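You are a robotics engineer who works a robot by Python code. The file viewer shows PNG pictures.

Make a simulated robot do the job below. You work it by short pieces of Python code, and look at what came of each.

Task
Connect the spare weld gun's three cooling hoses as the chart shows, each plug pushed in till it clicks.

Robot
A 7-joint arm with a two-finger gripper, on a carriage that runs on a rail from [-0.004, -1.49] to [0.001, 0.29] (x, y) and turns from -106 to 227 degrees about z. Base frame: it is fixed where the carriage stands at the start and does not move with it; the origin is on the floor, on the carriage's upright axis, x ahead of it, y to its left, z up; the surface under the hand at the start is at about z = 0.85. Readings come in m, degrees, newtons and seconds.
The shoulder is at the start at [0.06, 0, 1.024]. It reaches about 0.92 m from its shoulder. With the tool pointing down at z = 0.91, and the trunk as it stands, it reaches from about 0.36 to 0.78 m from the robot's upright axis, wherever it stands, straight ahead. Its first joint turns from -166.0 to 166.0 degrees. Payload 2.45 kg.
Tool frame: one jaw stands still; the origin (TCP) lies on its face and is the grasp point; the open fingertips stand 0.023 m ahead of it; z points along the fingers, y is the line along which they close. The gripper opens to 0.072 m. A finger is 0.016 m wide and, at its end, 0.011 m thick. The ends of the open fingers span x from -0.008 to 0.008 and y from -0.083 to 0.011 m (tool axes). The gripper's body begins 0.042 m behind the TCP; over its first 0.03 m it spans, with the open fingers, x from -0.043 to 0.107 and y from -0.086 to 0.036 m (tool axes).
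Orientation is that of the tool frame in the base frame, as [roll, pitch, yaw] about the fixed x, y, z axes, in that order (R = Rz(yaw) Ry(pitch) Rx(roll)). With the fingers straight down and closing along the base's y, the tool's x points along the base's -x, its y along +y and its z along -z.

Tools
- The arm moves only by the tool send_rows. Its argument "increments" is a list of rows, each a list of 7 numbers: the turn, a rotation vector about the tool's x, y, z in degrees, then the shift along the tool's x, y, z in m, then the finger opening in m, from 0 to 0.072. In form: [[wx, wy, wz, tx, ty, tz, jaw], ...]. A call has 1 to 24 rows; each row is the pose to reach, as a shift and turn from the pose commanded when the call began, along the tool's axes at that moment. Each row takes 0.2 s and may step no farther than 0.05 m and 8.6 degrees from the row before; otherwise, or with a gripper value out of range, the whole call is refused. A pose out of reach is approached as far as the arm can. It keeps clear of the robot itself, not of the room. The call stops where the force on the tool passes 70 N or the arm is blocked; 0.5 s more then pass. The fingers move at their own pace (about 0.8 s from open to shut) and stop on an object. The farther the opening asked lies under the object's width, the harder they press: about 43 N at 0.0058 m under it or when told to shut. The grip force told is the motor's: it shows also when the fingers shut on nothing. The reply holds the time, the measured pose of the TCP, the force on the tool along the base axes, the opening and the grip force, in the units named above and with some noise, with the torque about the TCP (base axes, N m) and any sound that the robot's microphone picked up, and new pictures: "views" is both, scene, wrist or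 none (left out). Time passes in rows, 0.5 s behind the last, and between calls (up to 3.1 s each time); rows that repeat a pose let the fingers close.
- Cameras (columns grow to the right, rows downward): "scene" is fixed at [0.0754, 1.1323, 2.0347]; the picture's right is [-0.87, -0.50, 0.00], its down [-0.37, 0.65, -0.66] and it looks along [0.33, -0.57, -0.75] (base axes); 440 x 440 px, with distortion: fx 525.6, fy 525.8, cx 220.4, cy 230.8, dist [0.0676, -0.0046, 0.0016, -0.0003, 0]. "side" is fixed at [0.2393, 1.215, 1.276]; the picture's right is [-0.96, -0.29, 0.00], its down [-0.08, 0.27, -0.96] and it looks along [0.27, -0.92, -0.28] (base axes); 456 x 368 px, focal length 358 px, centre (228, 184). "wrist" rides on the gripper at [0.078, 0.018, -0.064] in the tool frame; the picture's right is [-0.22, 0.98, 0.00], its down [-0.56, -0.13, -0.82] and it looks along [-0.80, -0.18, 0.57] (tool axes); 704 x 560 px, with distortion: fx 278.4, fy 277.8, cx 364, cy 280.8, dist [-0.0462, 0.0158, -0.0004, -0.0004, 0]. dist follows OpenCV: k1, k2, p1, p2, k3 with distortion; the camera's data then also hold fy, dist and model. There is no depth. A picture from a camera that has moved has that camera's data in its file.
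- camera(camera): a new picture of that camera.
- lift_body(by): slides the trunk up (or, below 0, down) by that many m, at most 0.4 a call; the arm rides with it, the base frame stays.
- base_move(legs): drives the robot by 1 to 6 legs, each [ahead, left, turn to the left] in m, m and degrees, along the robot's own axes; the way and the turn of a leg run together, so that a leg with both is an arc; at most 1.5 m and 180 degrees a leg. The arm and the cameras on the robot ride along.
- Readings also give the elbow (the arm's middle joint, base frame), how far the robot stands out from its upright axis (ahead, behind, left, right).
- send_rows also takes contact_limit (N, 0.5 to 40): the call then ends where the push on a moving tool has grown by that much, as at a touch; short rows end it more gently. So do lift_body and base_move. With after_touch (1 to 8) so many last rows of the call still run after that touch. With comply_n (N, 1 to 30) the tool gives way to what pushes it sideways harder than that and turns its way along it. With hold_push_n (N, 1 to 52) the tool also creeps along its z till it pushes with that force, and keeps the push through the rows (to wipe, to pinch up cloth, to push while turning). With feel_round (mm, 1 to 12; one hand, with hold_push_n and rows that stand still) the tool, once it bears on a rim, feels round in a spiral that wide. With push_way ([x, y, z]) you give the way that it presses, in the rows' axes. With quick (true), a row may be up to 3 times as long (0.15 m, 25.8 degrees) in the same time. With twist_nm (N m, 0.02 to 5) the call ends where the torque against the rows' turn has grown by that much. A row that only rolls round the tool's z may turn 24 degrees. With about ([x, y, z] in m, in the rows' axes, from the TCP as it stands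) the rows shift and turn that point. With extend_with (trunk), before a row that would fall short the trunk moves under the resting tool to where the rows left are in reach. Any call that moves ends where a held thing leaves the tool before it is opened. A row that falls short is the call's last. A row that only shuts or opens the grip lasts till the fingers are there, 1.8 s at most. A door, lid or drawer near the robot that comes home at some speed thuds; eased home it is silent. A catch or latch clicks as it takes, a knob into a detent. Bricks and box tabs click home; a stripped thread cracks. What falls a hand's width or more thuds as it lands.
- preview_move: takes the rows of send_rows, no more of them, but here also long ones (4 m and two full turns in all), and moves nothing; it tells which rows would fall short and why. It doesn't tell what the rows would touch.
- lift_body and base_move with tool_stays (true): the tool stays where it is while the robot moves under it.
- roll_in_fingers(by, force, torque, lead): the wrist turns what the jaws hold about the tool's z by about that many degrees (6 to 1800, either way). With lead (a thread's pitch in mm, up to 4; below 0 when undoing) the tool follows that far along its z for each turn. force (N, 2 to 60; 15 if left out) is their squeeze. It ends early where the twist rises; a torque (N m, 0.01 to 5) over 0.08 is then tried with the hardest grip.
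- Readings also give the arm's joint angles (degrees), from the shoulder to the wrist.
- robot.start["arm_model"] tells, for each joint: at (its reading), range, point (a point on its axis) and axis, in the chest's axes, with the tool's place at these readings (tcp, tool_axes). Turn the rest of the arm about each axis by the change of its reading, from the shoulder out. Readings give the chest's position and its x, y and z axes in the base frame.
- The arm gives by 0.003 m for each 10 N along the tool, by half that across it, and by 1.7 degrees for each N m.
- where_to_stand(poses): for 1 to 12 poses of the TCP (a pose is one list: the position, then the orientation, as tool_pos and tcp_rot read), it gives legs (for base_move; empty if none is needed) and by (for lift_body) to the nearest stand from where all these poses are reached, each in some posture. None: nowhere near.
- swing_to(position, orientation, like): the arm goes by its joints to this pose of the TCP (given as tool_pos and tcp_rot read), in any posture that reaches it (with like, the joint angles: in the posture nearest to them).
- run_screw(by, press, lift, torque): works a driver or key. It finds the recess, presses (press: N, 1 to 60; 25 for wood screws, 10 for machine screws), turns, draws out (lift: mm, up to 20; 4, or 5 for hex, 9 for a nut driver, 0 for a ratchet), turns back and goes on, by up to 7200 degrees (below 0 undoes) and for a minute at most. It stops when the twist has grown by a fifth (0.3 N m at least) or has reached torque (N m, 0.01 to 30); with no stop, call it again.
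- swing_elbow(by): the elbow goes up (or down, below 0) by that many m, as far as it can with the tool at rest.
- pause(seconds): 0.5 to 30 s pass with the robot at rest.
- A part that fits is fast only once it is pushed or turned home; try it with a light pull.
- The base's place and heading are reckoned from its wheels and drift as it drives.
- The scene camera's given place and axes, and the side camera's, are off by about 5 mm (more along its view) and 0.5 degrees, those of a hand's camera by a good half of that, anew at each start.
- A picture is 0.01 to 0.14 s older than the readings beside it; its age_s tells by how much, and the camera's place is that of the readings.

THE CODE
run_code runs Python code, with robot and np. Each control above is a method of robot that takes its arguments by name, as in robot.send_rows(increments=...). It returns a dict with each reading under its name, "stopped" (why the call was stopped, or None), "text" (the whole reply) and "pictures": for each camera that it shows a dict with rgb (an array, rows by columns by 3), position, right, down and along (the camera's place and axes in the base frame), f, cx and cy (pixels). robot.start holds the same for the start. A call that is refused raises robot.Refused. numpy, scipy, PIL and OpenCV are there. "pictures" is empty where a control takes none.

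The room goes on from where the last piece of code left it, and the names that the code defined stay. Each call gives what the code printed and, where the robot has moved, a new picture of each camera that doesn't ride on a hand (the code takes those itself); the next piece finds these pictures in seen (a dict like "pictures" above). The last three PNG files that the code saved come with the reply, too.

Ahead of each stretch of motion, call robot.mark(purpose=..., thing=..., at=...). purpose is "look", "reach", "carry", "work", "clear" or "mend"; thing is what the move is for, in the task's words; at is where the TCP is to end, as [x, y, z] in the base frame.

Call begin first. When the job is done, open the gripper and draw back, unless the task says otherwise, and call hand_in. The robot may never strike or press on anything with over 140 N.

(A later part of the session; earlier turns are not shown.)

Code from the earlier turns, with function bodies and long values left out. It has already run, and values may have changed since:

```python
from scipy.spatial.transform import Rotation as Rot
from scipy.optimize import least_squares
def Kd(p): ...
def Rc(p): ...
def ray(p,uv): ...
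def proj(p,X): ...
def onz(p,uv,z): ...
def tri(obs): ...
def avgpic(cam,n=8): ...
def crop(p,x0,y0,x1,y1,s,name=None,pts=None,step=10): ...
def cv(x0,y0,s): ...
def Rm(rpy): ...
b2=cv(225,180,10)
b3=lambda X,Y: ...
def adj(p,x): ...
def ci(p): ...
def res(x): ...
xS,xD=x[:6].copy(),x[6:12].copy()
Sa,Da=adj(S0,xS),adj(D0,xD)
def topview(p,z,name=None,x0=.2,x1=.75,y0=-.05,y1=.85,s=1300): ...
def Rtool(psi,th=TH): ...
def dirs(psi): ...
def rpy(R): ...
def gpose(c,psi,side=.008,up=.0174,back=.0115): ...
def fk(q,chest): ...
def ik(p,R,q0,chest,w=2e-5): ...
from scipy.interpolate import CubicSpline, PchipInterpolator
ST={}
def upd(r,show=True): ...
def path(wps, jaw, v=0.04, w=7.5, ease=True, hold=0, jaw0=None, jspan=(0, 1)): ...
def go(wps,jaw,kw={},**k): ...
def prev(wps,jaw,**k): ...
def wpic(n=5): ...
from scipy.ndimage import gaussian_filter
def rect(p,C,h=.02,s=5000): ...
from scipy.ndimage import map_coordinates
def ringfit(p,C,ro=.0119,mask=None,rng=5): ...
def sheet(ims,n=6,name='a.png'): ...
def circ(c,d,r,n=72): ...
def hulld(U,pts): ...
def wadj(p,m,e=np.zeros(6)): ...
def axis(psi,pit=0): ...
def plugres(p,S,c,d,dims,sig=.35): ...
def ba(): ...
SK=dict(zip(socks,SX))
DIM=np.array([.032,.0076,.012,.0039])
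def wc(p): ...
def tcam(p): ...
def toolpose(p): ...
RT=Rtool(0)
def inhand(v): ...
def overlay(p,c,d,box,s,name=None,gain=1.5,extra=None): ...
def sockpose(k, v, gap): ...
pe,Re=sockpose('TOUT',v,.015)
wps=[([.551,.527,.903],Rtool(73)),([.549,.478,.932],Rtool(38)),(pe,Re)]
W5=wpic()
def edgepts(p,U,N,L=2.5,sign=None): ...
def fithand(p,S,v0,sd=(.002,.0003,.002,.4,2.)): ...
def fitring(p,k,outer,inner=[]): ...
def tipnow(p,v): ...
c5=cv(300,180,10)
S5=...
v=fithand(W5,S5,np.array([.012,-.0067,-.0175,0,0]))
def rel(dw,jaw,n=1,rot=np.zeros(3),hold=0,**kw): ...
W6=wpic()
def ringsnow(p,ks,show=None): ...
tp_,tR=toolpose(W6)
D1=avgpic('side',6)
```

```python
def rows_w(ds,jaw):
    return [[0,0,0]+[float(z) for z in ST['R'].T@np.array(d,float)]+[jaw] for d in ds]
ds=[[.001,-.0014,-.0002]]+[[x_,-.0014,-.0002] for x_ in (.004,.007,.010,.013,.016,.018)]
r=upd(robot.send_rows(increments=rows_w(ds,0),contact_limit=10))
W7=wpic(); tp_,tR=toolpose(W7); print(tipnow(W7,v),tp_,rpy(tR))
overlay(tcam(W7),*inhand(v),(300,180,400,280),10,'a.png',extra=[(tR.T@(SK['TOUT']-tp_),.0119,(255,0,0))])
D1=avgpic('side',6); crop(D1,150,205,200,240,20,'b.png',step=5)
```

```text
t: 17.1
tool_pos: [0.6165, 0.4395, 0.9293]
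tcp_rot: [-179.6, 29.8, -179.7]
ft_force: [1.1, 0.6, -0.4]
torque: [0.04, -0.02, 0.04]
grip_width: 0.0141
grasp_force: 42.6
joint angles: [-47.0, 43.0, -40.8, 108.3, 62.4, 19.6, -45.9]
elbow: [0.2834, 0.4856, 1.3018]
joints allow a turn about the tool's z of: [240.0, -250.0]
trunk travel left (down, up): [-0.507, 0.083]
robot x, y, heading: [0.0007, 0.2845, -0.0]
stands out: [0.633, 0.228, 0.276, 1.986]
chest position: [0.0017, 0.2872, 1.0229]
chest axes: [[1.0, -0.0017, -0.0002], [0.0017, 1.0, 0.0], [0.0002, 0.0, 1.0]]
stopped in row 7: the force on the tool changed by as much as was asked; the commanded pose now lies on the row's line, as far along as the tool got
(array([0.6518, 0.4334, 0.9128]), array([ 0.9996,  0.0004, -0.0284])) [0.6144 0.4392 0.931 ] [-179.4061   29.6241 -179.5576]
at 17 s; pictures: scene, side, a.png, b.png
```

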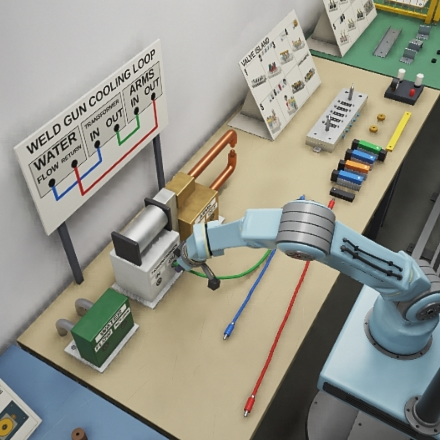

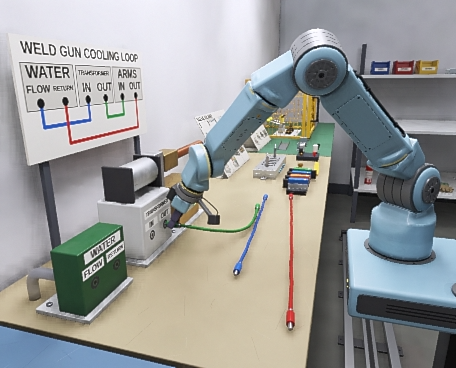

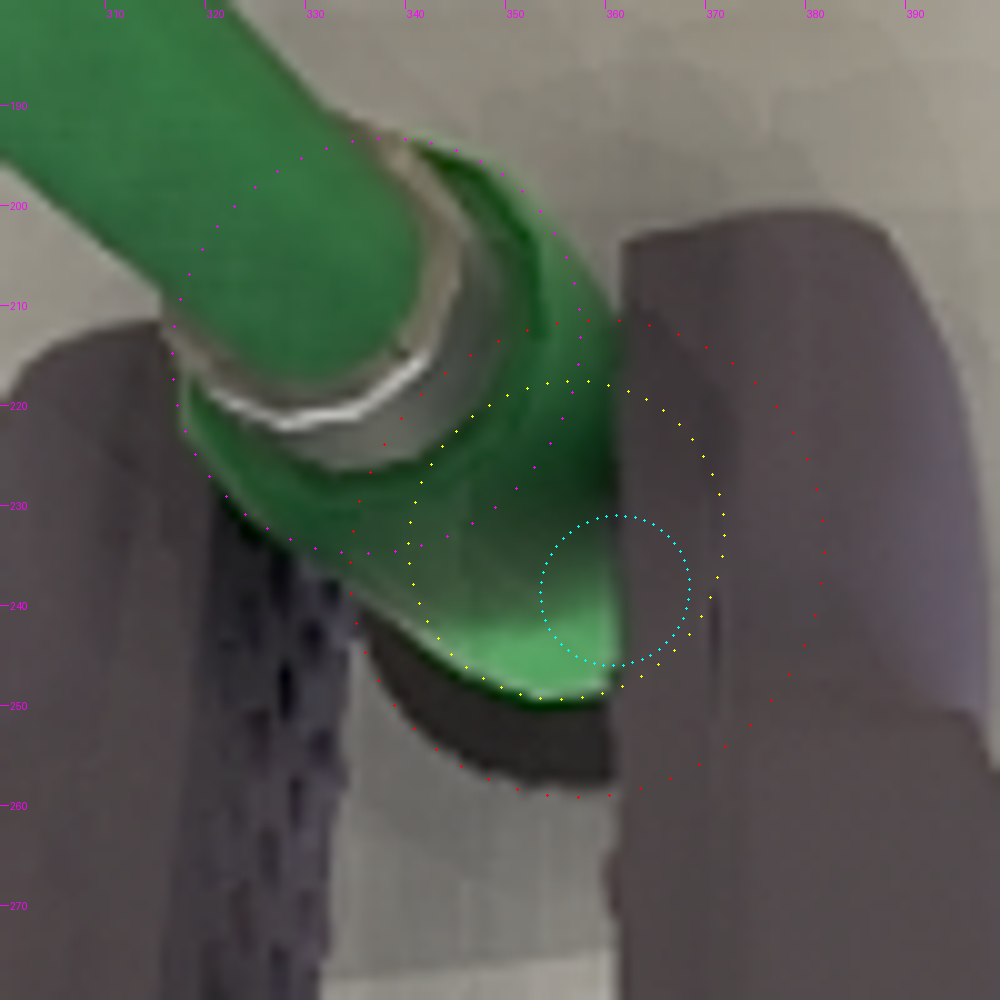

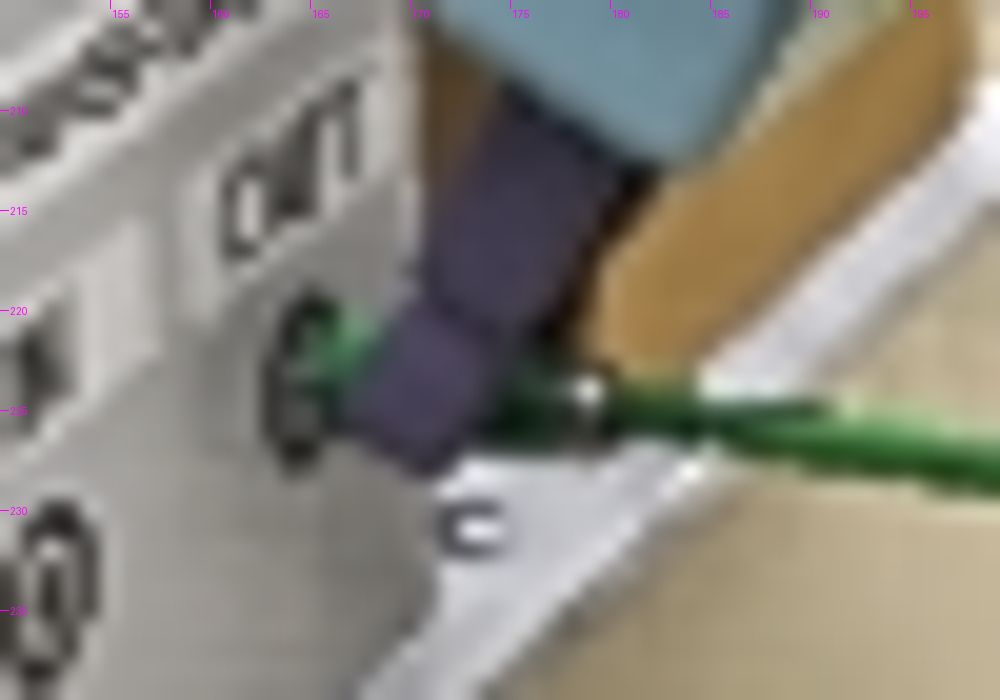

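```python
ds=[[x_,0,0] for x_ in (.002,.004,.006,.008,.010,.012)]
r=upd(robot.send_rows(increments=rows_w(ds,0),contact_limit=32))
W7=wpic(); tp_,tR=toolpose(W7); print(tipnow(W7,v),tp_,rpy(tR))
overlay(tcam(W7),*inhand(v),(300,180,400,280),10,'a.png',extra=[(tR.T@(SK['TOUT']-tp_),.0119,(255,0,0))])
D1=avgpic('side',6); crop(D1,150,205,200,240,20,'b.png',step=5)
```

```text
t: 18.7
tool_pos: [0.6207, 0.441, 0.9305]
tcp_rot: [-179.7, 29.3, 179.8]
ft_force: [-21.0, 1.0, 2.0]
torque: [-0.04, 0.16, -0.08]
grip_width: 0.0141
grasp_force: 41.8
joint angles: [-47.2, 44.1, -41.9, 106.7, 60.5, 21.7, -44.3]
elbow: [0.2867, 0.4903, 1.2951]
joints allow a turn about the tool's z of: [240.0, -240.0]
trunk travel left (down, up): [-0.507, 0.083]
robot x, y, heading: [0.0007, 0.2844, -0.0]
stands out: [0.638, 0.228, 0.281, 1.986]
chest position: [0.0004, 0.2861, 1.0241]
chest axes: [[1.0, -0.0014, 0.0016], [0.0014, 1.0, 0.0], [-0.0016, 0.0001, 1.0]]
heard: snap
(array([0.6583, 0.4342, 0.913 ]), array([ 0.9994, -0.0058, -0.0339])) [0.621  0.4402 0.9313] [-179.7164   29.3071  179.922 ]
at 19 s; pictures: scene, side, a.png, b.png
```

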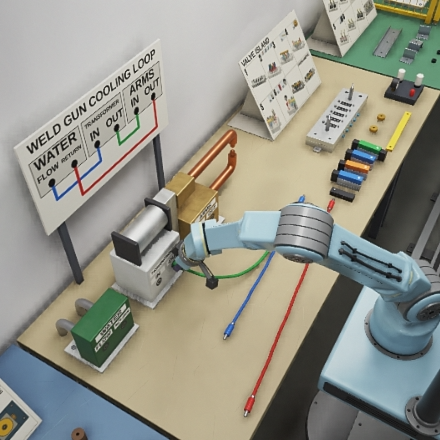

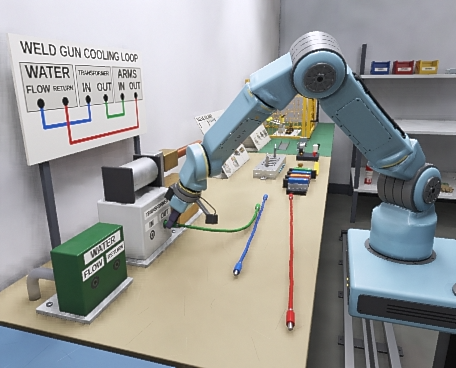

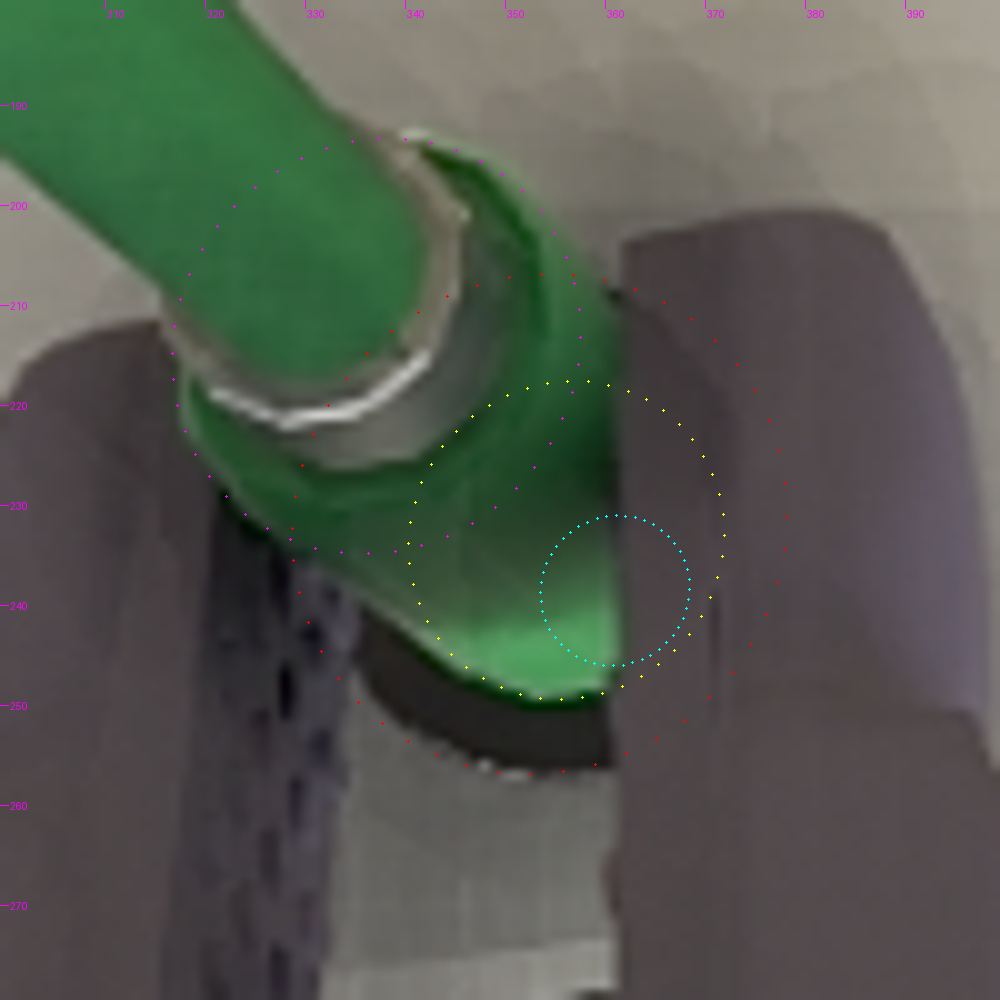

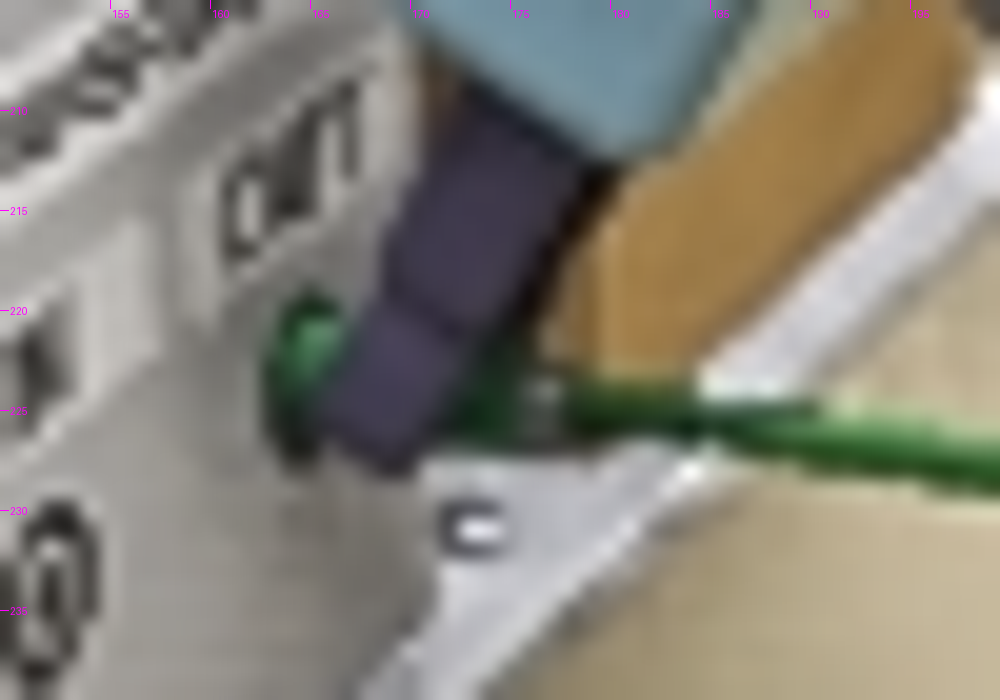

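```python
r=upd(robot.send_rows(increments=rows_w([[-.005,0,0],[-.0085,0,0],[-.0098,0,0],[-.0098,0,0],[-.0098,0,0]],0)))
S1=avgpic('scene',4); D1=avgpic('side',4)
topview(adj(S1,xS),.8577,'a.png',y0=-.15)
crop(D1,225,180,315,250,10,'b.png')
```

```text
t: 19.7
tool_pos: [0.6208, 0.4392, 0.9292]
tcp_rot: [-179.6, 30.3, -179.6]
ft_force: [7.1, 3.3, 0.1]
mean force: [6.88, 3.31, -0.66]
torque: [0.05, -0.14, 0.17]
grip_width: 0.0141
grasp_force: 43.2
joint angles: [-46.2, 43.0, -39.8, 107.8, 62.8, 18.9, -46.3]
elbow: [0.2872, 0.4803, 1.2984]
joints allow a turn about the tool's z of: [240.0, -250.0]
trunk travel left (down, up): [-0.507, 0.083]
robot x, y, heading: [0.0007, 0.2845, -0.0]
stands out: [0.638, 0.228, 0.273, 1.986]
chest position: [0.0016, 0.286, 1.0246]
chest axes: [[1.0, -0.0016, -0.0005], [0.0016, 1.0, -0.0002], [0.0005, 0.0002, 1.0]]
at 20 s; pictures: scene, side, a.png, b.png
```

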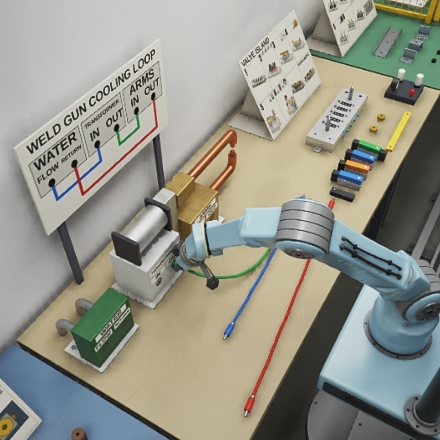

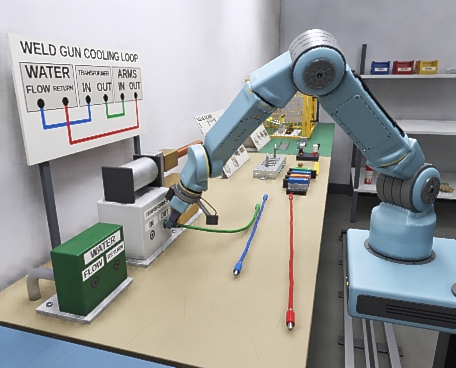

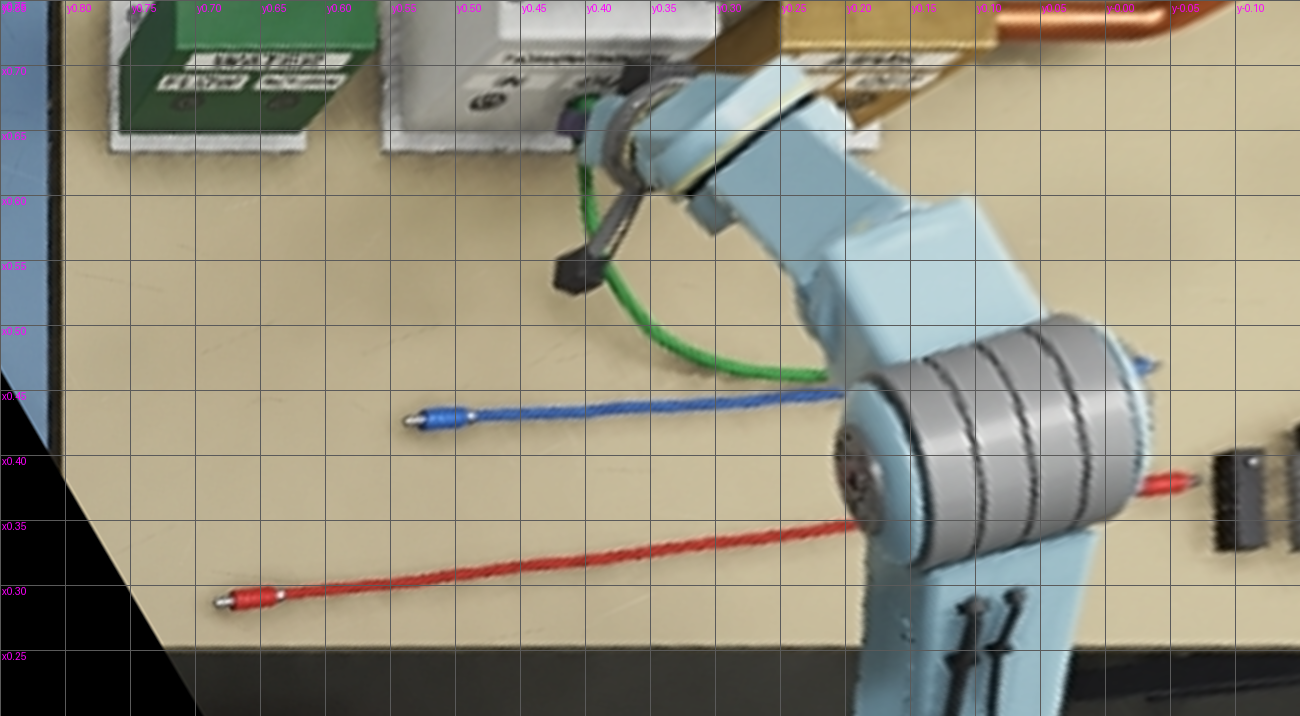

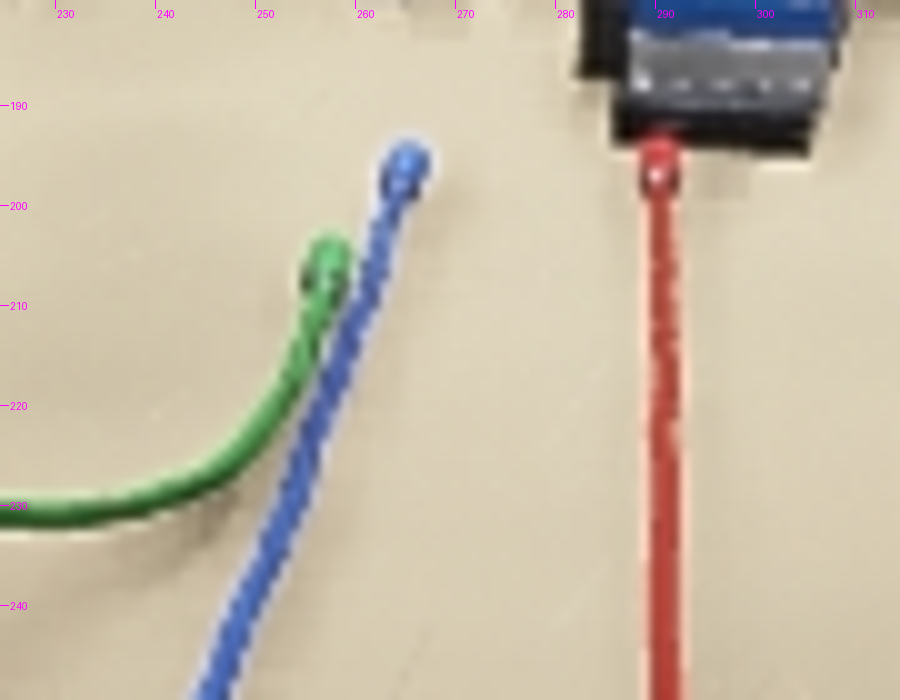

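```python
import time
Da1=adj(D1,xD)
print('gR',onz(Da1,b2(327,268),.8601), 'before',onz(Da,b2(270,266),.8601))
ZT=.850
class Hose:
    def __init__(s,A,B,Lg=.075,mu=.7,mp=.2,n=24):
        # nodes from the centre of plug A to the centre of plug B
        s.X=np.linspace(A,B,n+1); s.n=n; s.l=np.linalg.norm(np.array(A)-B)/n; s.Lg=Lg;s.mu=mu
        s.w=np.full(n+1,s.l); s.w[[0,-1]]+=mp; s.z0=np.full(n+1,ZT+.004); s.z0[[0,1,-2,-1]]=ZT+.0076
        s.X[:,2]=s.z0; s.N=s.w.copy(); s.fix={}
    def step(s,fix):
        n=s.n;l=s.l;X0=s.X.copy();X=s.X.copy();kb=s.Lg**3/l**3;ks=kb*300;kc=s.l/2e-4
        D2=np.diff(np.eye(n+1),2,axis=0); B=kb*D2.T@D2; D1_=np.diff(np.eye(n+1),axis=0)
        for i,p in fix.items(): X[i]=p
        free=np.array([3*i+k for i in range(n+1) if i not in fix for k in range(3)])
        HB=np.kron(B,np.eye(3))
        for it in range(40):
            g=B@X; H=HB.copy(); e=np.diff(X,axis=0); L=np.linalg.norm(e,axis=1); t=e/L[:,None]
            g+=D1_.T@(ks*(L-l)[:,None]*t)
            for i in range(n):
                K=ks*np.outer(t[i],t[i])+max(ks*(L[i]-l)/l,0)*(np.eye(3)-np.outer(t[i],t[i])); a_=slice(3*i,3*i+3);b_=slice(3*i+3,3*i+6)
                H[a_,a_]+=K;H[b_,b_]+=K;H[a_,b_]-=K;H[b_,a_]-=K
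            g[:,2]+=s.w; pen=np.maximum(s.z0-X[:,2],0); kcs=kc*s.w/l; g[:,2]-=kcs*pen; dg=np.zeros((n+1,3)); dg[:,2]=kcs*(X[:,2]<s.z0+1e-5)
            dx=(X-X0)[:,:2]; kf=s.mu*s.N/np.sqrt((dx**2).sum(1)+1e-9); g[:,:2]+=kf[:,None]*dx; dg[:,:2]=kf[:,None]
            H+=np.diag(dg.ravel()+1.); d=np.zeros(3*n+3); d[free]=-np.linalg.solve(H[np.ix_(free,free)],g.ravel()[free])
            m=np.abs(d).max(); X+=d.reshape(-1,3)*min(1,.003/max(m,1e-9))
            s.N=.8*s.N+.2*np.minimum(kcs*np.maximum(s.z0-X[:,2],0),1.)
            if m<1e-5 and it>8: break
        s.X=X
    def carry(s,end,wps,keep=True):
        i,j=(0,1) if end==0 else (s.n,s.n-1)
        d=s.X[i]-s.X[j]; Q=np.array([list(s.X[i])+[np.degrees(np.arctan2(d[1],d[0]))]]+[list(w) for w in wps])
        u=np.r_[0,np.cumsum(np.maximum(np.linalg.norm(np.diff(Q[:,:3],axis=0),axis=1)/.005,np.abs(np.diff(Q[:,3]))/2))]
        f=PchipInterpolator(u,Q)
        for t in np.linspace(0,u[-1],int(u[-1])+1)[1:]:
            q=f(t); fx=dict(s.fix); fx[i]=q[:3]; fx[j]=q[:3]-s.l*axis(q[3]); s.step(fx)
        if keep: s.fix=fx
    def endpose(s,end):
        i,j=(0,1) if end==0 else (s.n,s.n-1); d=s.X[i]-s.X[j]; return s.X[i].round(3),round(np.degrees(np.arctan2(d[1],d[0])))
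t0=time.time()
for Lg in (.07,.1):
  for mu,mp in ((.4,.1),(.8,.1),(.8,.3)):
    h=Hose([.5873,.54,.8577],[.492,.108,.8577],Lg,mu,mp)
    h.carry(0,[[.565,.543,.8577,79]],False)
    h.carry(0,[[.561,.536,.886,73],[.563,.480,.914,38],[.60,.4335,.912,0],[.63,.4335,.912,0]])
    print(Lg,mu,mp,h.endpose(1),h.X[:,0].min().round(3),h.X[[6,9,12,15],2],time.time()-t0)
```

```text
gR [0.4708 0.1012 0.8601] before [0.4896 0.1048 0.8601]
0.07 0.4 0.1 (array([0.485, 0.092, 0.857]), -114) 0.485 [0.8687 0.8538 0.8537 0.8538] 1.3732893466949463
0.07 0.8 0.1 (array([0.492, 0.106, 0.857]), -102) 0.492 [0.8645 0.853  0.8538 0.8538] 2.157755136489868
0.07 0.8 0.3 (array([0.492, 0.107, 0.857]), -102) 0.492 [0.8645 0.853  0.8538 0.8538] 2.9871835708618164
0.1 0.4 0.1 (array([0.496, 0.069, 0.857]), -92) 0.496 [0.8811 0.863  0.8547 0.8536] 4.266628980636597
0.1 0.8 0.1 (array([0.486, 0.092, 0.857]), -118) 0.486 [0.8784 0.8586 0.8534 0.8537] 5.427980661392212
0.1 0.8 0.3 (array([0.489, 0.1  , 0.857]), -122) 0.489 [0.878  0.8576 0.8533 0.8537] 6.555002450942993
at 20 s; pictures: none, as the robot has not moved
```

```python
def release(nextwps,jaw=.03,**k):
    # open where it stands, then flow away along nextwps
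    p,R=ST['p'],ST['R']
    first=[[0,0,0]+list(map(float,R.T@np.array([.0015,.001,0])))+[.024],[0,0,0]+list(map(float,R.T@np.array([.001,.0035,.002])))+[jaw]]
    p_=ST['p']; 
    rows=path([(p+[-.012,.004,.025],R)]+nextwps,jaw,**k)
    return first+rows
cb=np.array([.4316,.508,.8577])
pg,Rg=gpose(cb,96,side=.013,up=.0175,back=.0105)
d_,n_=dirs(96); pre=pg-.012*d_+[0,0,.033]
rows=release([([.52,.47,.965],Rtool(42)),(pre,Rg)],v=.035,w=7.5)
print(len(rows),robot.preview_move(increments=rows)['text'])
print(np.round(rows[:5],4))
```

```text
17 every row is in reach
[[  0.       0.       0.      -0.0013   0.001    0.0008   0.024 ]
 [  0.       0.       0.      -0.0019   0.0035  -0.0012   0.03  ]
 [  0.      -0.      -0.      -0.0033   0.0028  -0.0228   0.03  ]
 [ -2.8457   0.0216  -4.8113   0.0062   0.0077  -0.0363   0.03  ]
 [ -6.5344   0.0495 -11.0481   0.018    0.013   -0.0468   0.03  ]]
at 20 s; pictures: scene, side
```

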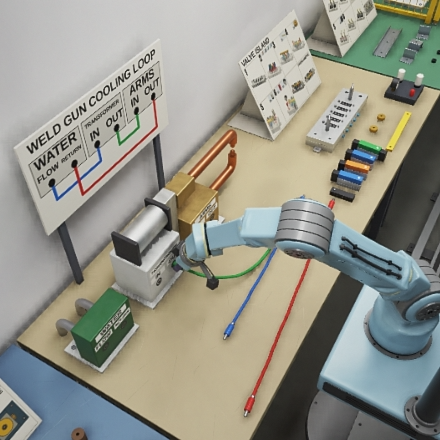

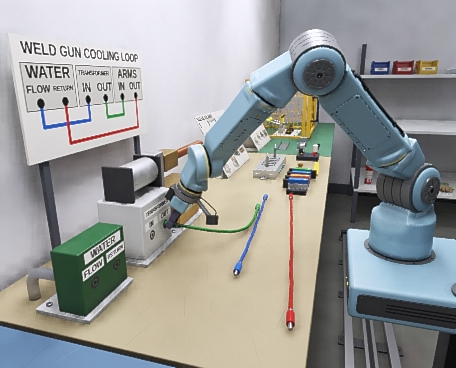

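```python
def letgo(thing,jaw=.03):
    p,R=ST['p'].copy(),ST['R']
    robot.mark(purpose='clear',thing=thing,at=[float(z) for z in p+[-.012,.004,.028]])
    rows=[[0,0,0,0,0,0,jaw]]+rows_w([[0,.004,.004],[-.010,.004,.028]],jaw)
    return upd(robot.send_rows(increments=rows),False)
r=letgo('green hose, left plug'); print(r['tool_pos'],r['ft_force'],r['grip_width'],r['stopped'])
robot.mark(purpose='reach',thing='blue hose, left plug',at=list(pg))
r=go([([.52,.47,.965],Rtool(42)),(pre,Rg)],.03,v=.035)
W8=wpic(); crop(W8,0,0,704,560,2,'a.png',step=50)
overlay(wc(W8),cb,axis(96),(280,120,380,220),10,'b.png',gain=1.1)
D1=avgpic('side',4); crop(D1,130,180,290,290,7,'c.png')
```

```text
[0.6086, 0.4425, 0.958] [0.4, 0.3, -0.4] 0.0303 None
14 rows
t: 24.7
tool_pos: [0.4209, 0.4848, 0.907]
tcp_rot: [-179.8, 30.0, -83.9]
ft_force: [0.0, -0.4, -1.6]
torque: [-0.01, 0.01, 0.01]
grip_width: 0.0303
grasp_force: 0.1
joint angles: [-11.7, 30.2, 6.0, 129.9, 55.5, 34.3, -147.7]
elbow: [0.2936, 0.3367, 1.3553]
joints allow a turn about the tool's z of: [360.0, -150.0]
trunk travel left (down, up): [-0.507, 0.083]
robot x, y, heading: [0.0007, 0.2844, -0.0]
stands out: [0.502, 0.228, 0.234, 1.986]
chest position: [0.0012, 0.2859, 1.0235]
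chest axes: [[1.0, -0.0016, 0.0001], [0.0016, 1.0, 0.0], [-0.0001, 0.0, 1.0]]
at 25 s; pictures: scene, side, a.png, b.png, c.png
```

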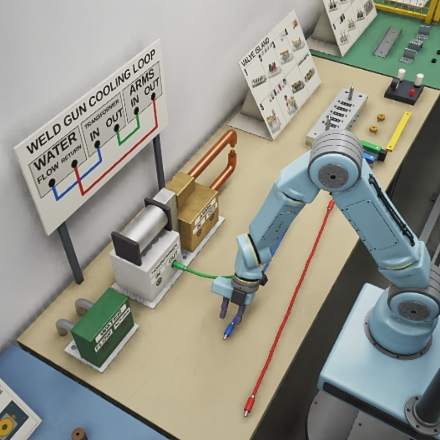

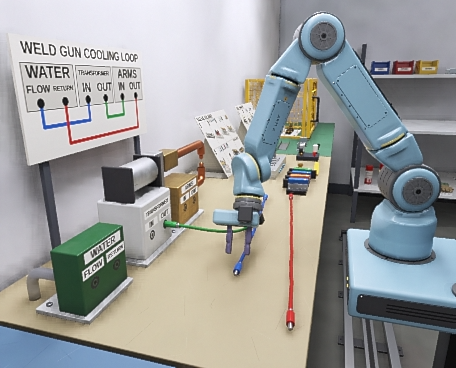

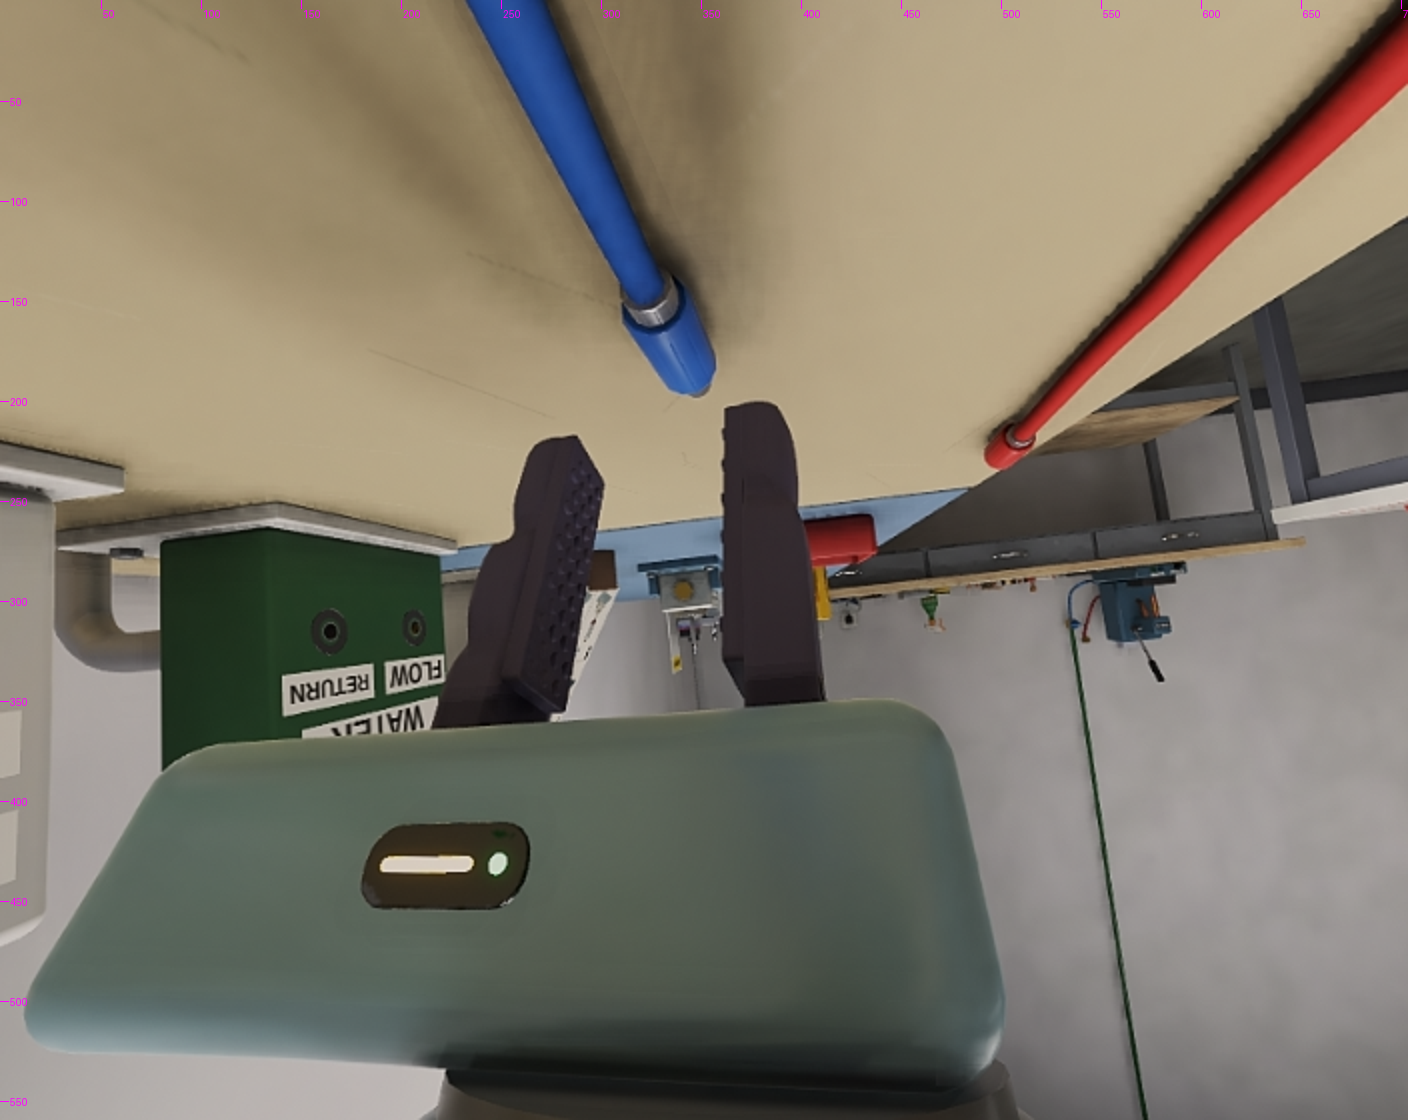

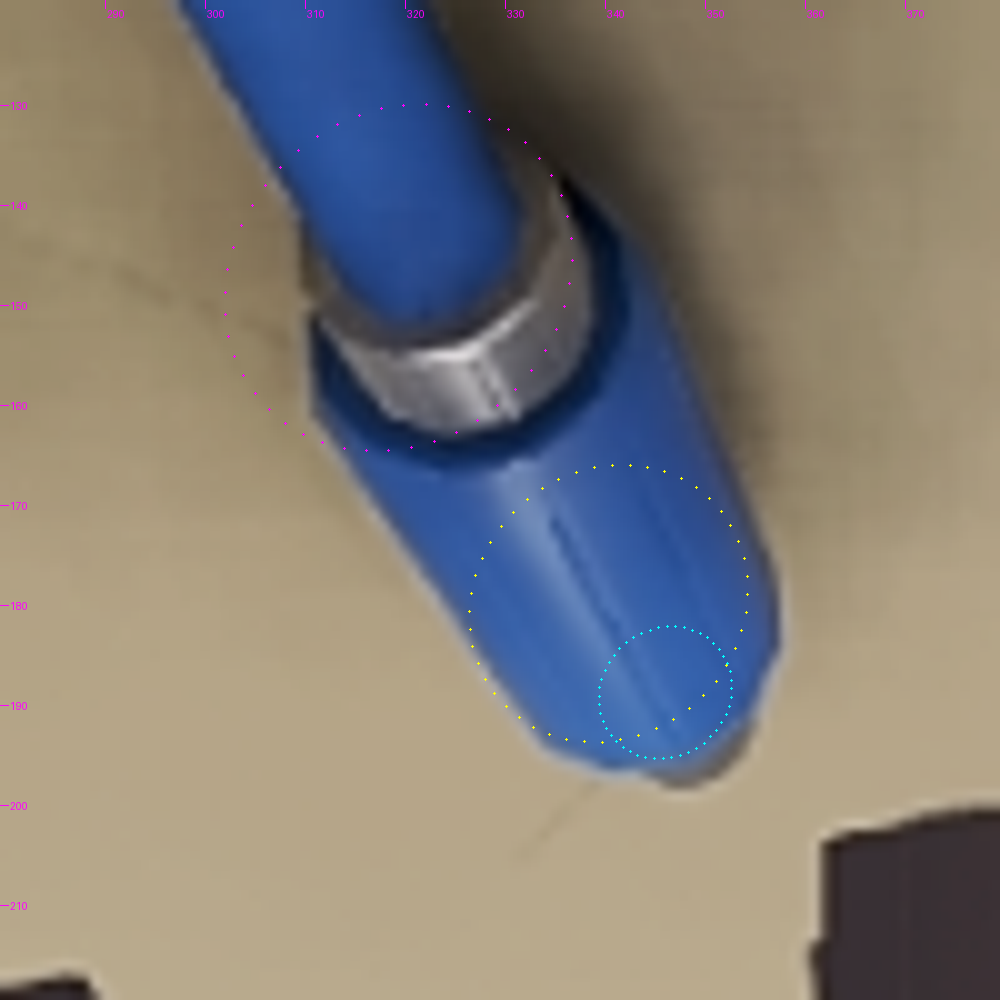

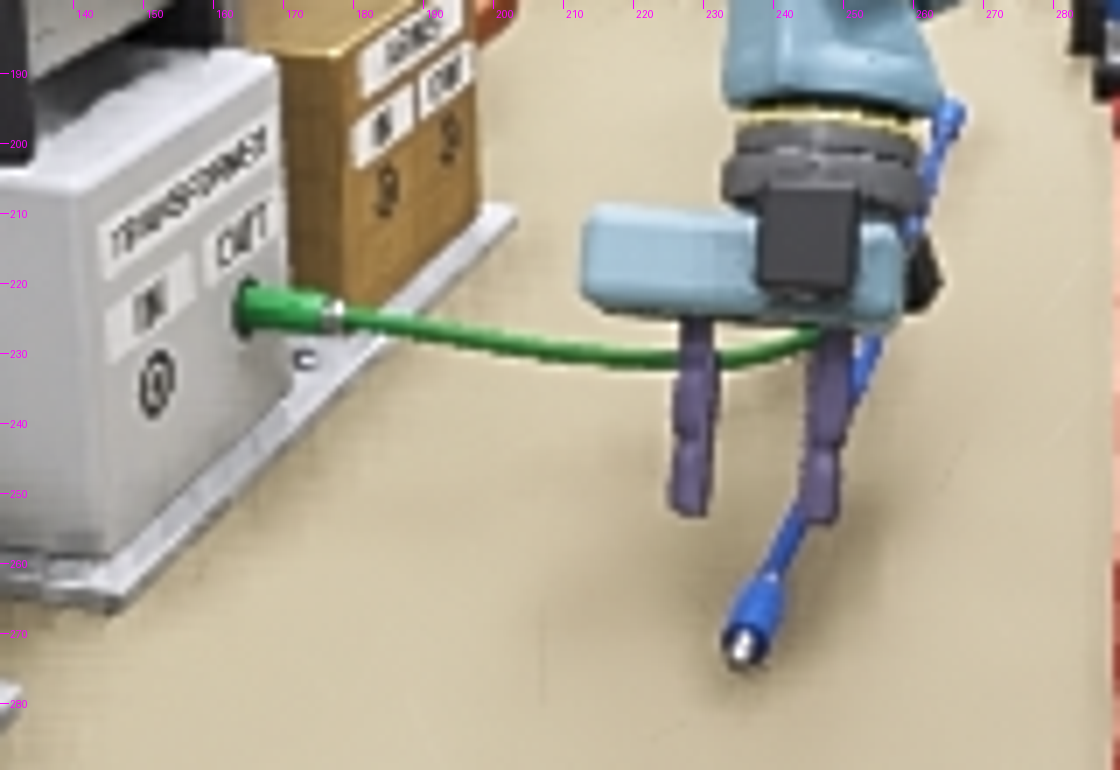

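```python
# bias of the in-hand fit, from the seated green plug
tc=tcam(W7); c_,d_=inhand(v); pts=[c5(*q) for q in [(358,650),(375,700),(430,748),(500,772),(560,775),(610,767)]]
s=least_squares(lambda z:hulld(proj(tc,circ(c_+d_*.016+RT.T@np.array([0,z[0],z[1]])*1e-3,d_,.0119,144)),pts),[0,0]); print('seated ring vs fitted axis (y,z) mm',s.x)
def fittable(p,S,c0,psi0,z=.8577):
    w=wc(p); f=lambda q:np.r_[plugres(w,S,c0+q[:3]*1e-3,axis(psi0+q[3]),DIM),(c0[2]+q[2]*1e-3-z)/.0004]
    s=least_squares(f,np.zeros(4),loss='soft_l1',f_scale=2); print('plug',c0+s.x[:3]*1e-3,psi0+s.x[3],s.cost); return c0+s.x[:3]*1e-3,psi0+s.x[3]
c8=cv(280,120,10)
S8=dict(body=[c8(*q) for q in [(312,405),(360,470),(410,542),(460,615),(505,692),(550,750),(620,772),(700,755),(755,710),(782,630),(765,545),(720,430),(670,310),(635,245)]],tip=[c8(*q) for q in [(680,788),(725,772),(752,738)]])
cb,ab=fittable(W8,S8,cb,96)
pg,Rg=gpose(cb,ab,side=.0115,up=.0175,back=.0105); d_,n_=dirs(ab); print(pg)
def grasp(pg,Rg,d_,thing,jaw=.03):
    robot.mark(purpose='reach',thing=thing,at=[float(z) for z in pg])
    rows=path([(pg-.002*d_+[0,0,.012],Rg),(pg,Rg)],jaw,v=.015)
    r=upd(robot.send_rows(increments=rows,contact_limit=5),False); print(r['tool_pos'],r['ft_force'],r['stopped'])
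    if not r['stopped']: r=upd(robot.send_rows(increments=[[0,0,0,0,0,0,0.]]*2))
    return r
r=grasp(pg,Rg,d_,'blue hose, left plug')
W9=wpic(); overlay(tcam(W9),*inhand(v),(300,180,400,280),10,'a.png')
```

```text
seated ring vs fitted axis (y,z) mm [-0.0007 -0.6321]
plug [0.4296 0.5105 0.8585] 93.77861028406775 7.934894603964913
[0.4188 0.4993 0.876 ]
[0.4186, 0.4996, 0.8773] [0.0, 1.1, -0.6] None
t: 27.5
tool_pos: [0.4185, 0.4995, 0.8773]
tcp_rot: [-179.9, 30.0, -86.4]
ft_force: [0.8, 0.4, 1.3]
mean force: [0.4, -0.14, 0.4]
torque: [-0.01, 0.01, -0.02]
grip_width: 0.0139
grasp_force: 42.9
joint angles: [-10.8, 34.9, 10.0, 130.5, 67.8, 27.9, -154.0]
elbow: [0.32, 0.3416, 1.3371]
joints allow a turn about the tool's z of: [350.0, -160.0]
trunk travel left (down, up): [-0.507, 0.083]
robot x, y, heading: [0.0007, 0.2845, -0.0]
stands out: [0.498, 0.228, 0.234, 1.986]
chest position: [0.0013, 0.2859, 1.0235]
chest axes: [[1.0, -0.0016, 0.0], [0.0016, 1.0, 0.0], [0.0, 0.0, 1.0]]
at 28 s; pictures: scene, side, a.png
```

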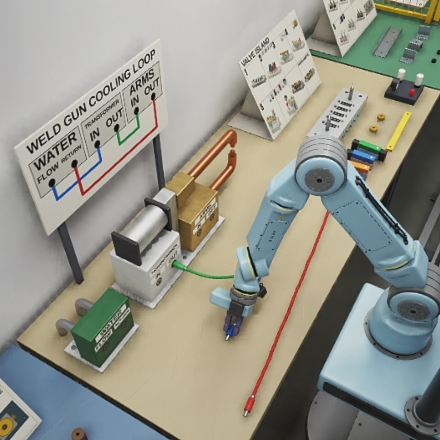

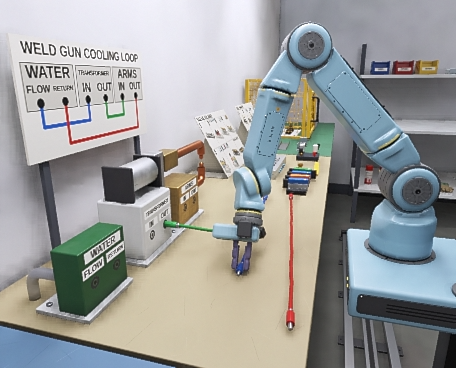

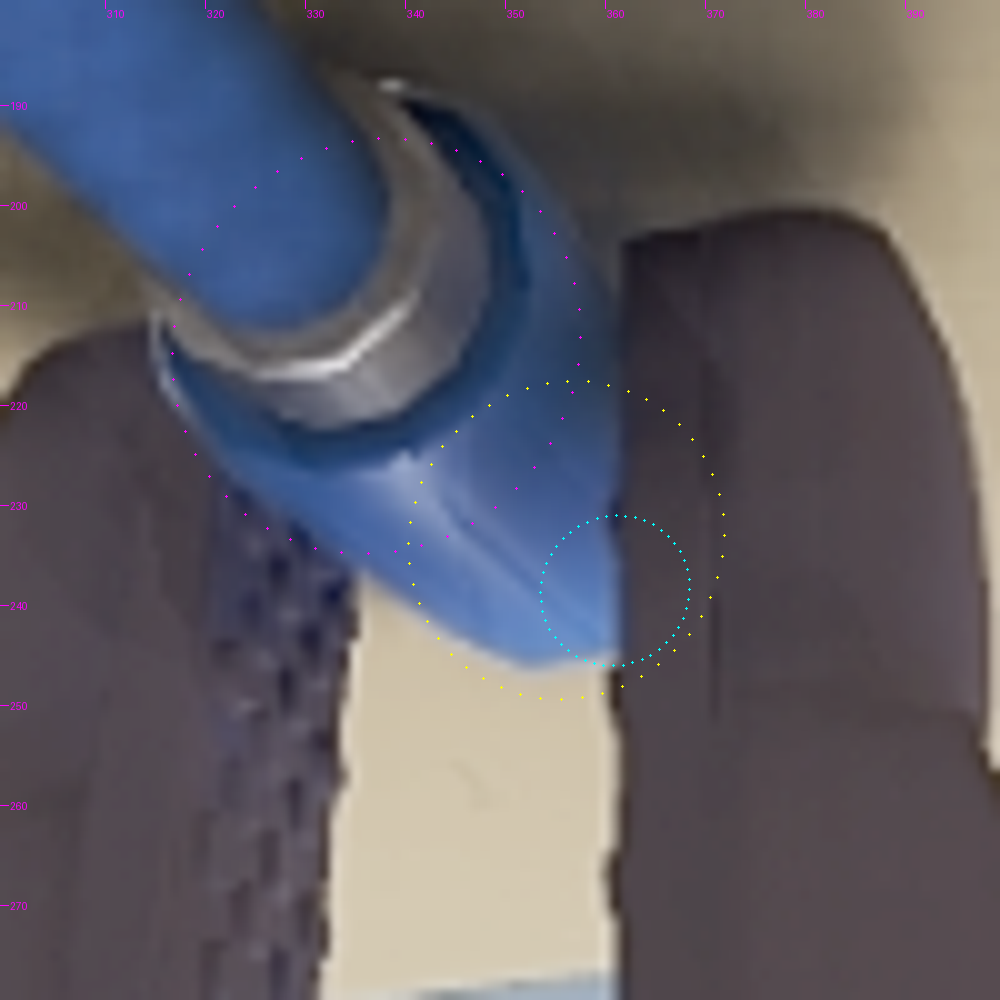

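```python
S9=dict(body=[c5(*q) for q in [(150,330),(160,385),(200,448),(260,508),(330,562),(400,598),(470,640),(530,668),(590,660),(420,86),(470,105),(520,165),(565,225),(605,290)]])
v=fithand(W9,S9,np.array([.0105,-.006,-.0185,0,0]))
vv=v.copy(); vv[3]=0; vv[4]=0
pe,Re=sockpose('FLOW',vv,.009); print(pe)
wps=[([.412,.525,.905],Rtool(93)),([.400,.655,.935],Rtool(76)),([.485,.722,.935],Rtool(32)),(pe,Re)]
prev(wps,0)
robot.mark(purpose='carry',thing='blue hose, left plug to WATER FLOW',at=list(pe))
r=go(wps,0,v=.03,w=6.5,hold=1)
W10=wpic(); tp_,tR=toolpose(W10); print(tipnow(W10,v),tp_,rpy(tR))
overlay(tcam(W10),*inhand(v),(300,180,400,280),10,'a.png',extra=[(tR.T@(SK['FLOW']-tp_),.0119,(255,0,0))])
D1=avgpic('side',4); crop(D1,60,180,300,330,5,'b.png'); crop(W10,0,0,704,560,2,'c.png',step=50)
```

```text
inhand [  7.3172  -5.805  -18.5005  -0.0637  -1.0678] +- [0.5346 0.1628 0.2038 0.3292 0.4302] cost 13.54579250646007
[0.6016 0.7284 0.9311]
16 every row is in reach
20 rows
t: 31.7
tool_pos: [0.6027, 0.7287, 0.9311]
tcp_rot: [179.8, 29.8, 179.9]
ft_force: [-0.2, -0.6, -0.6]
torque: [0.0, -0.05, 0.05]
grip_width: 0.0139
grasp_force: 42.5
joint angles: [-73.3, 68.0, -64.1, 73.0, 39.9, 52.0, -0.5]
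elbow: [0.2055, 0.6428, 1.1603]
joints allow a turn about the tool's z of: [190.0, -230.0]
trunk travel left (down, up): [-0.507, 0.083]
robot x, y, heading: [0.0007, 0.2844, -0.0]
stands out: [0.618, 0.228, 0.497, 1.986]
chest position: [0.0014, 0.286, 1.0235]
chest axes: [[1.0, -0.0016, -0.0001], [0.0016, 1.0, -0.0001], [0.0001, 0.0001, 1.0]]
(array([0.6364, 0.7224, 0.912 ]), array([ 0.9997, -0.0011, -0.0231])) [0.6011 0.7283 0.9312] [179.8993  29.7442 179.9492]
at 32 s; pictures: scene, side, a.png, b.png, c.png
```

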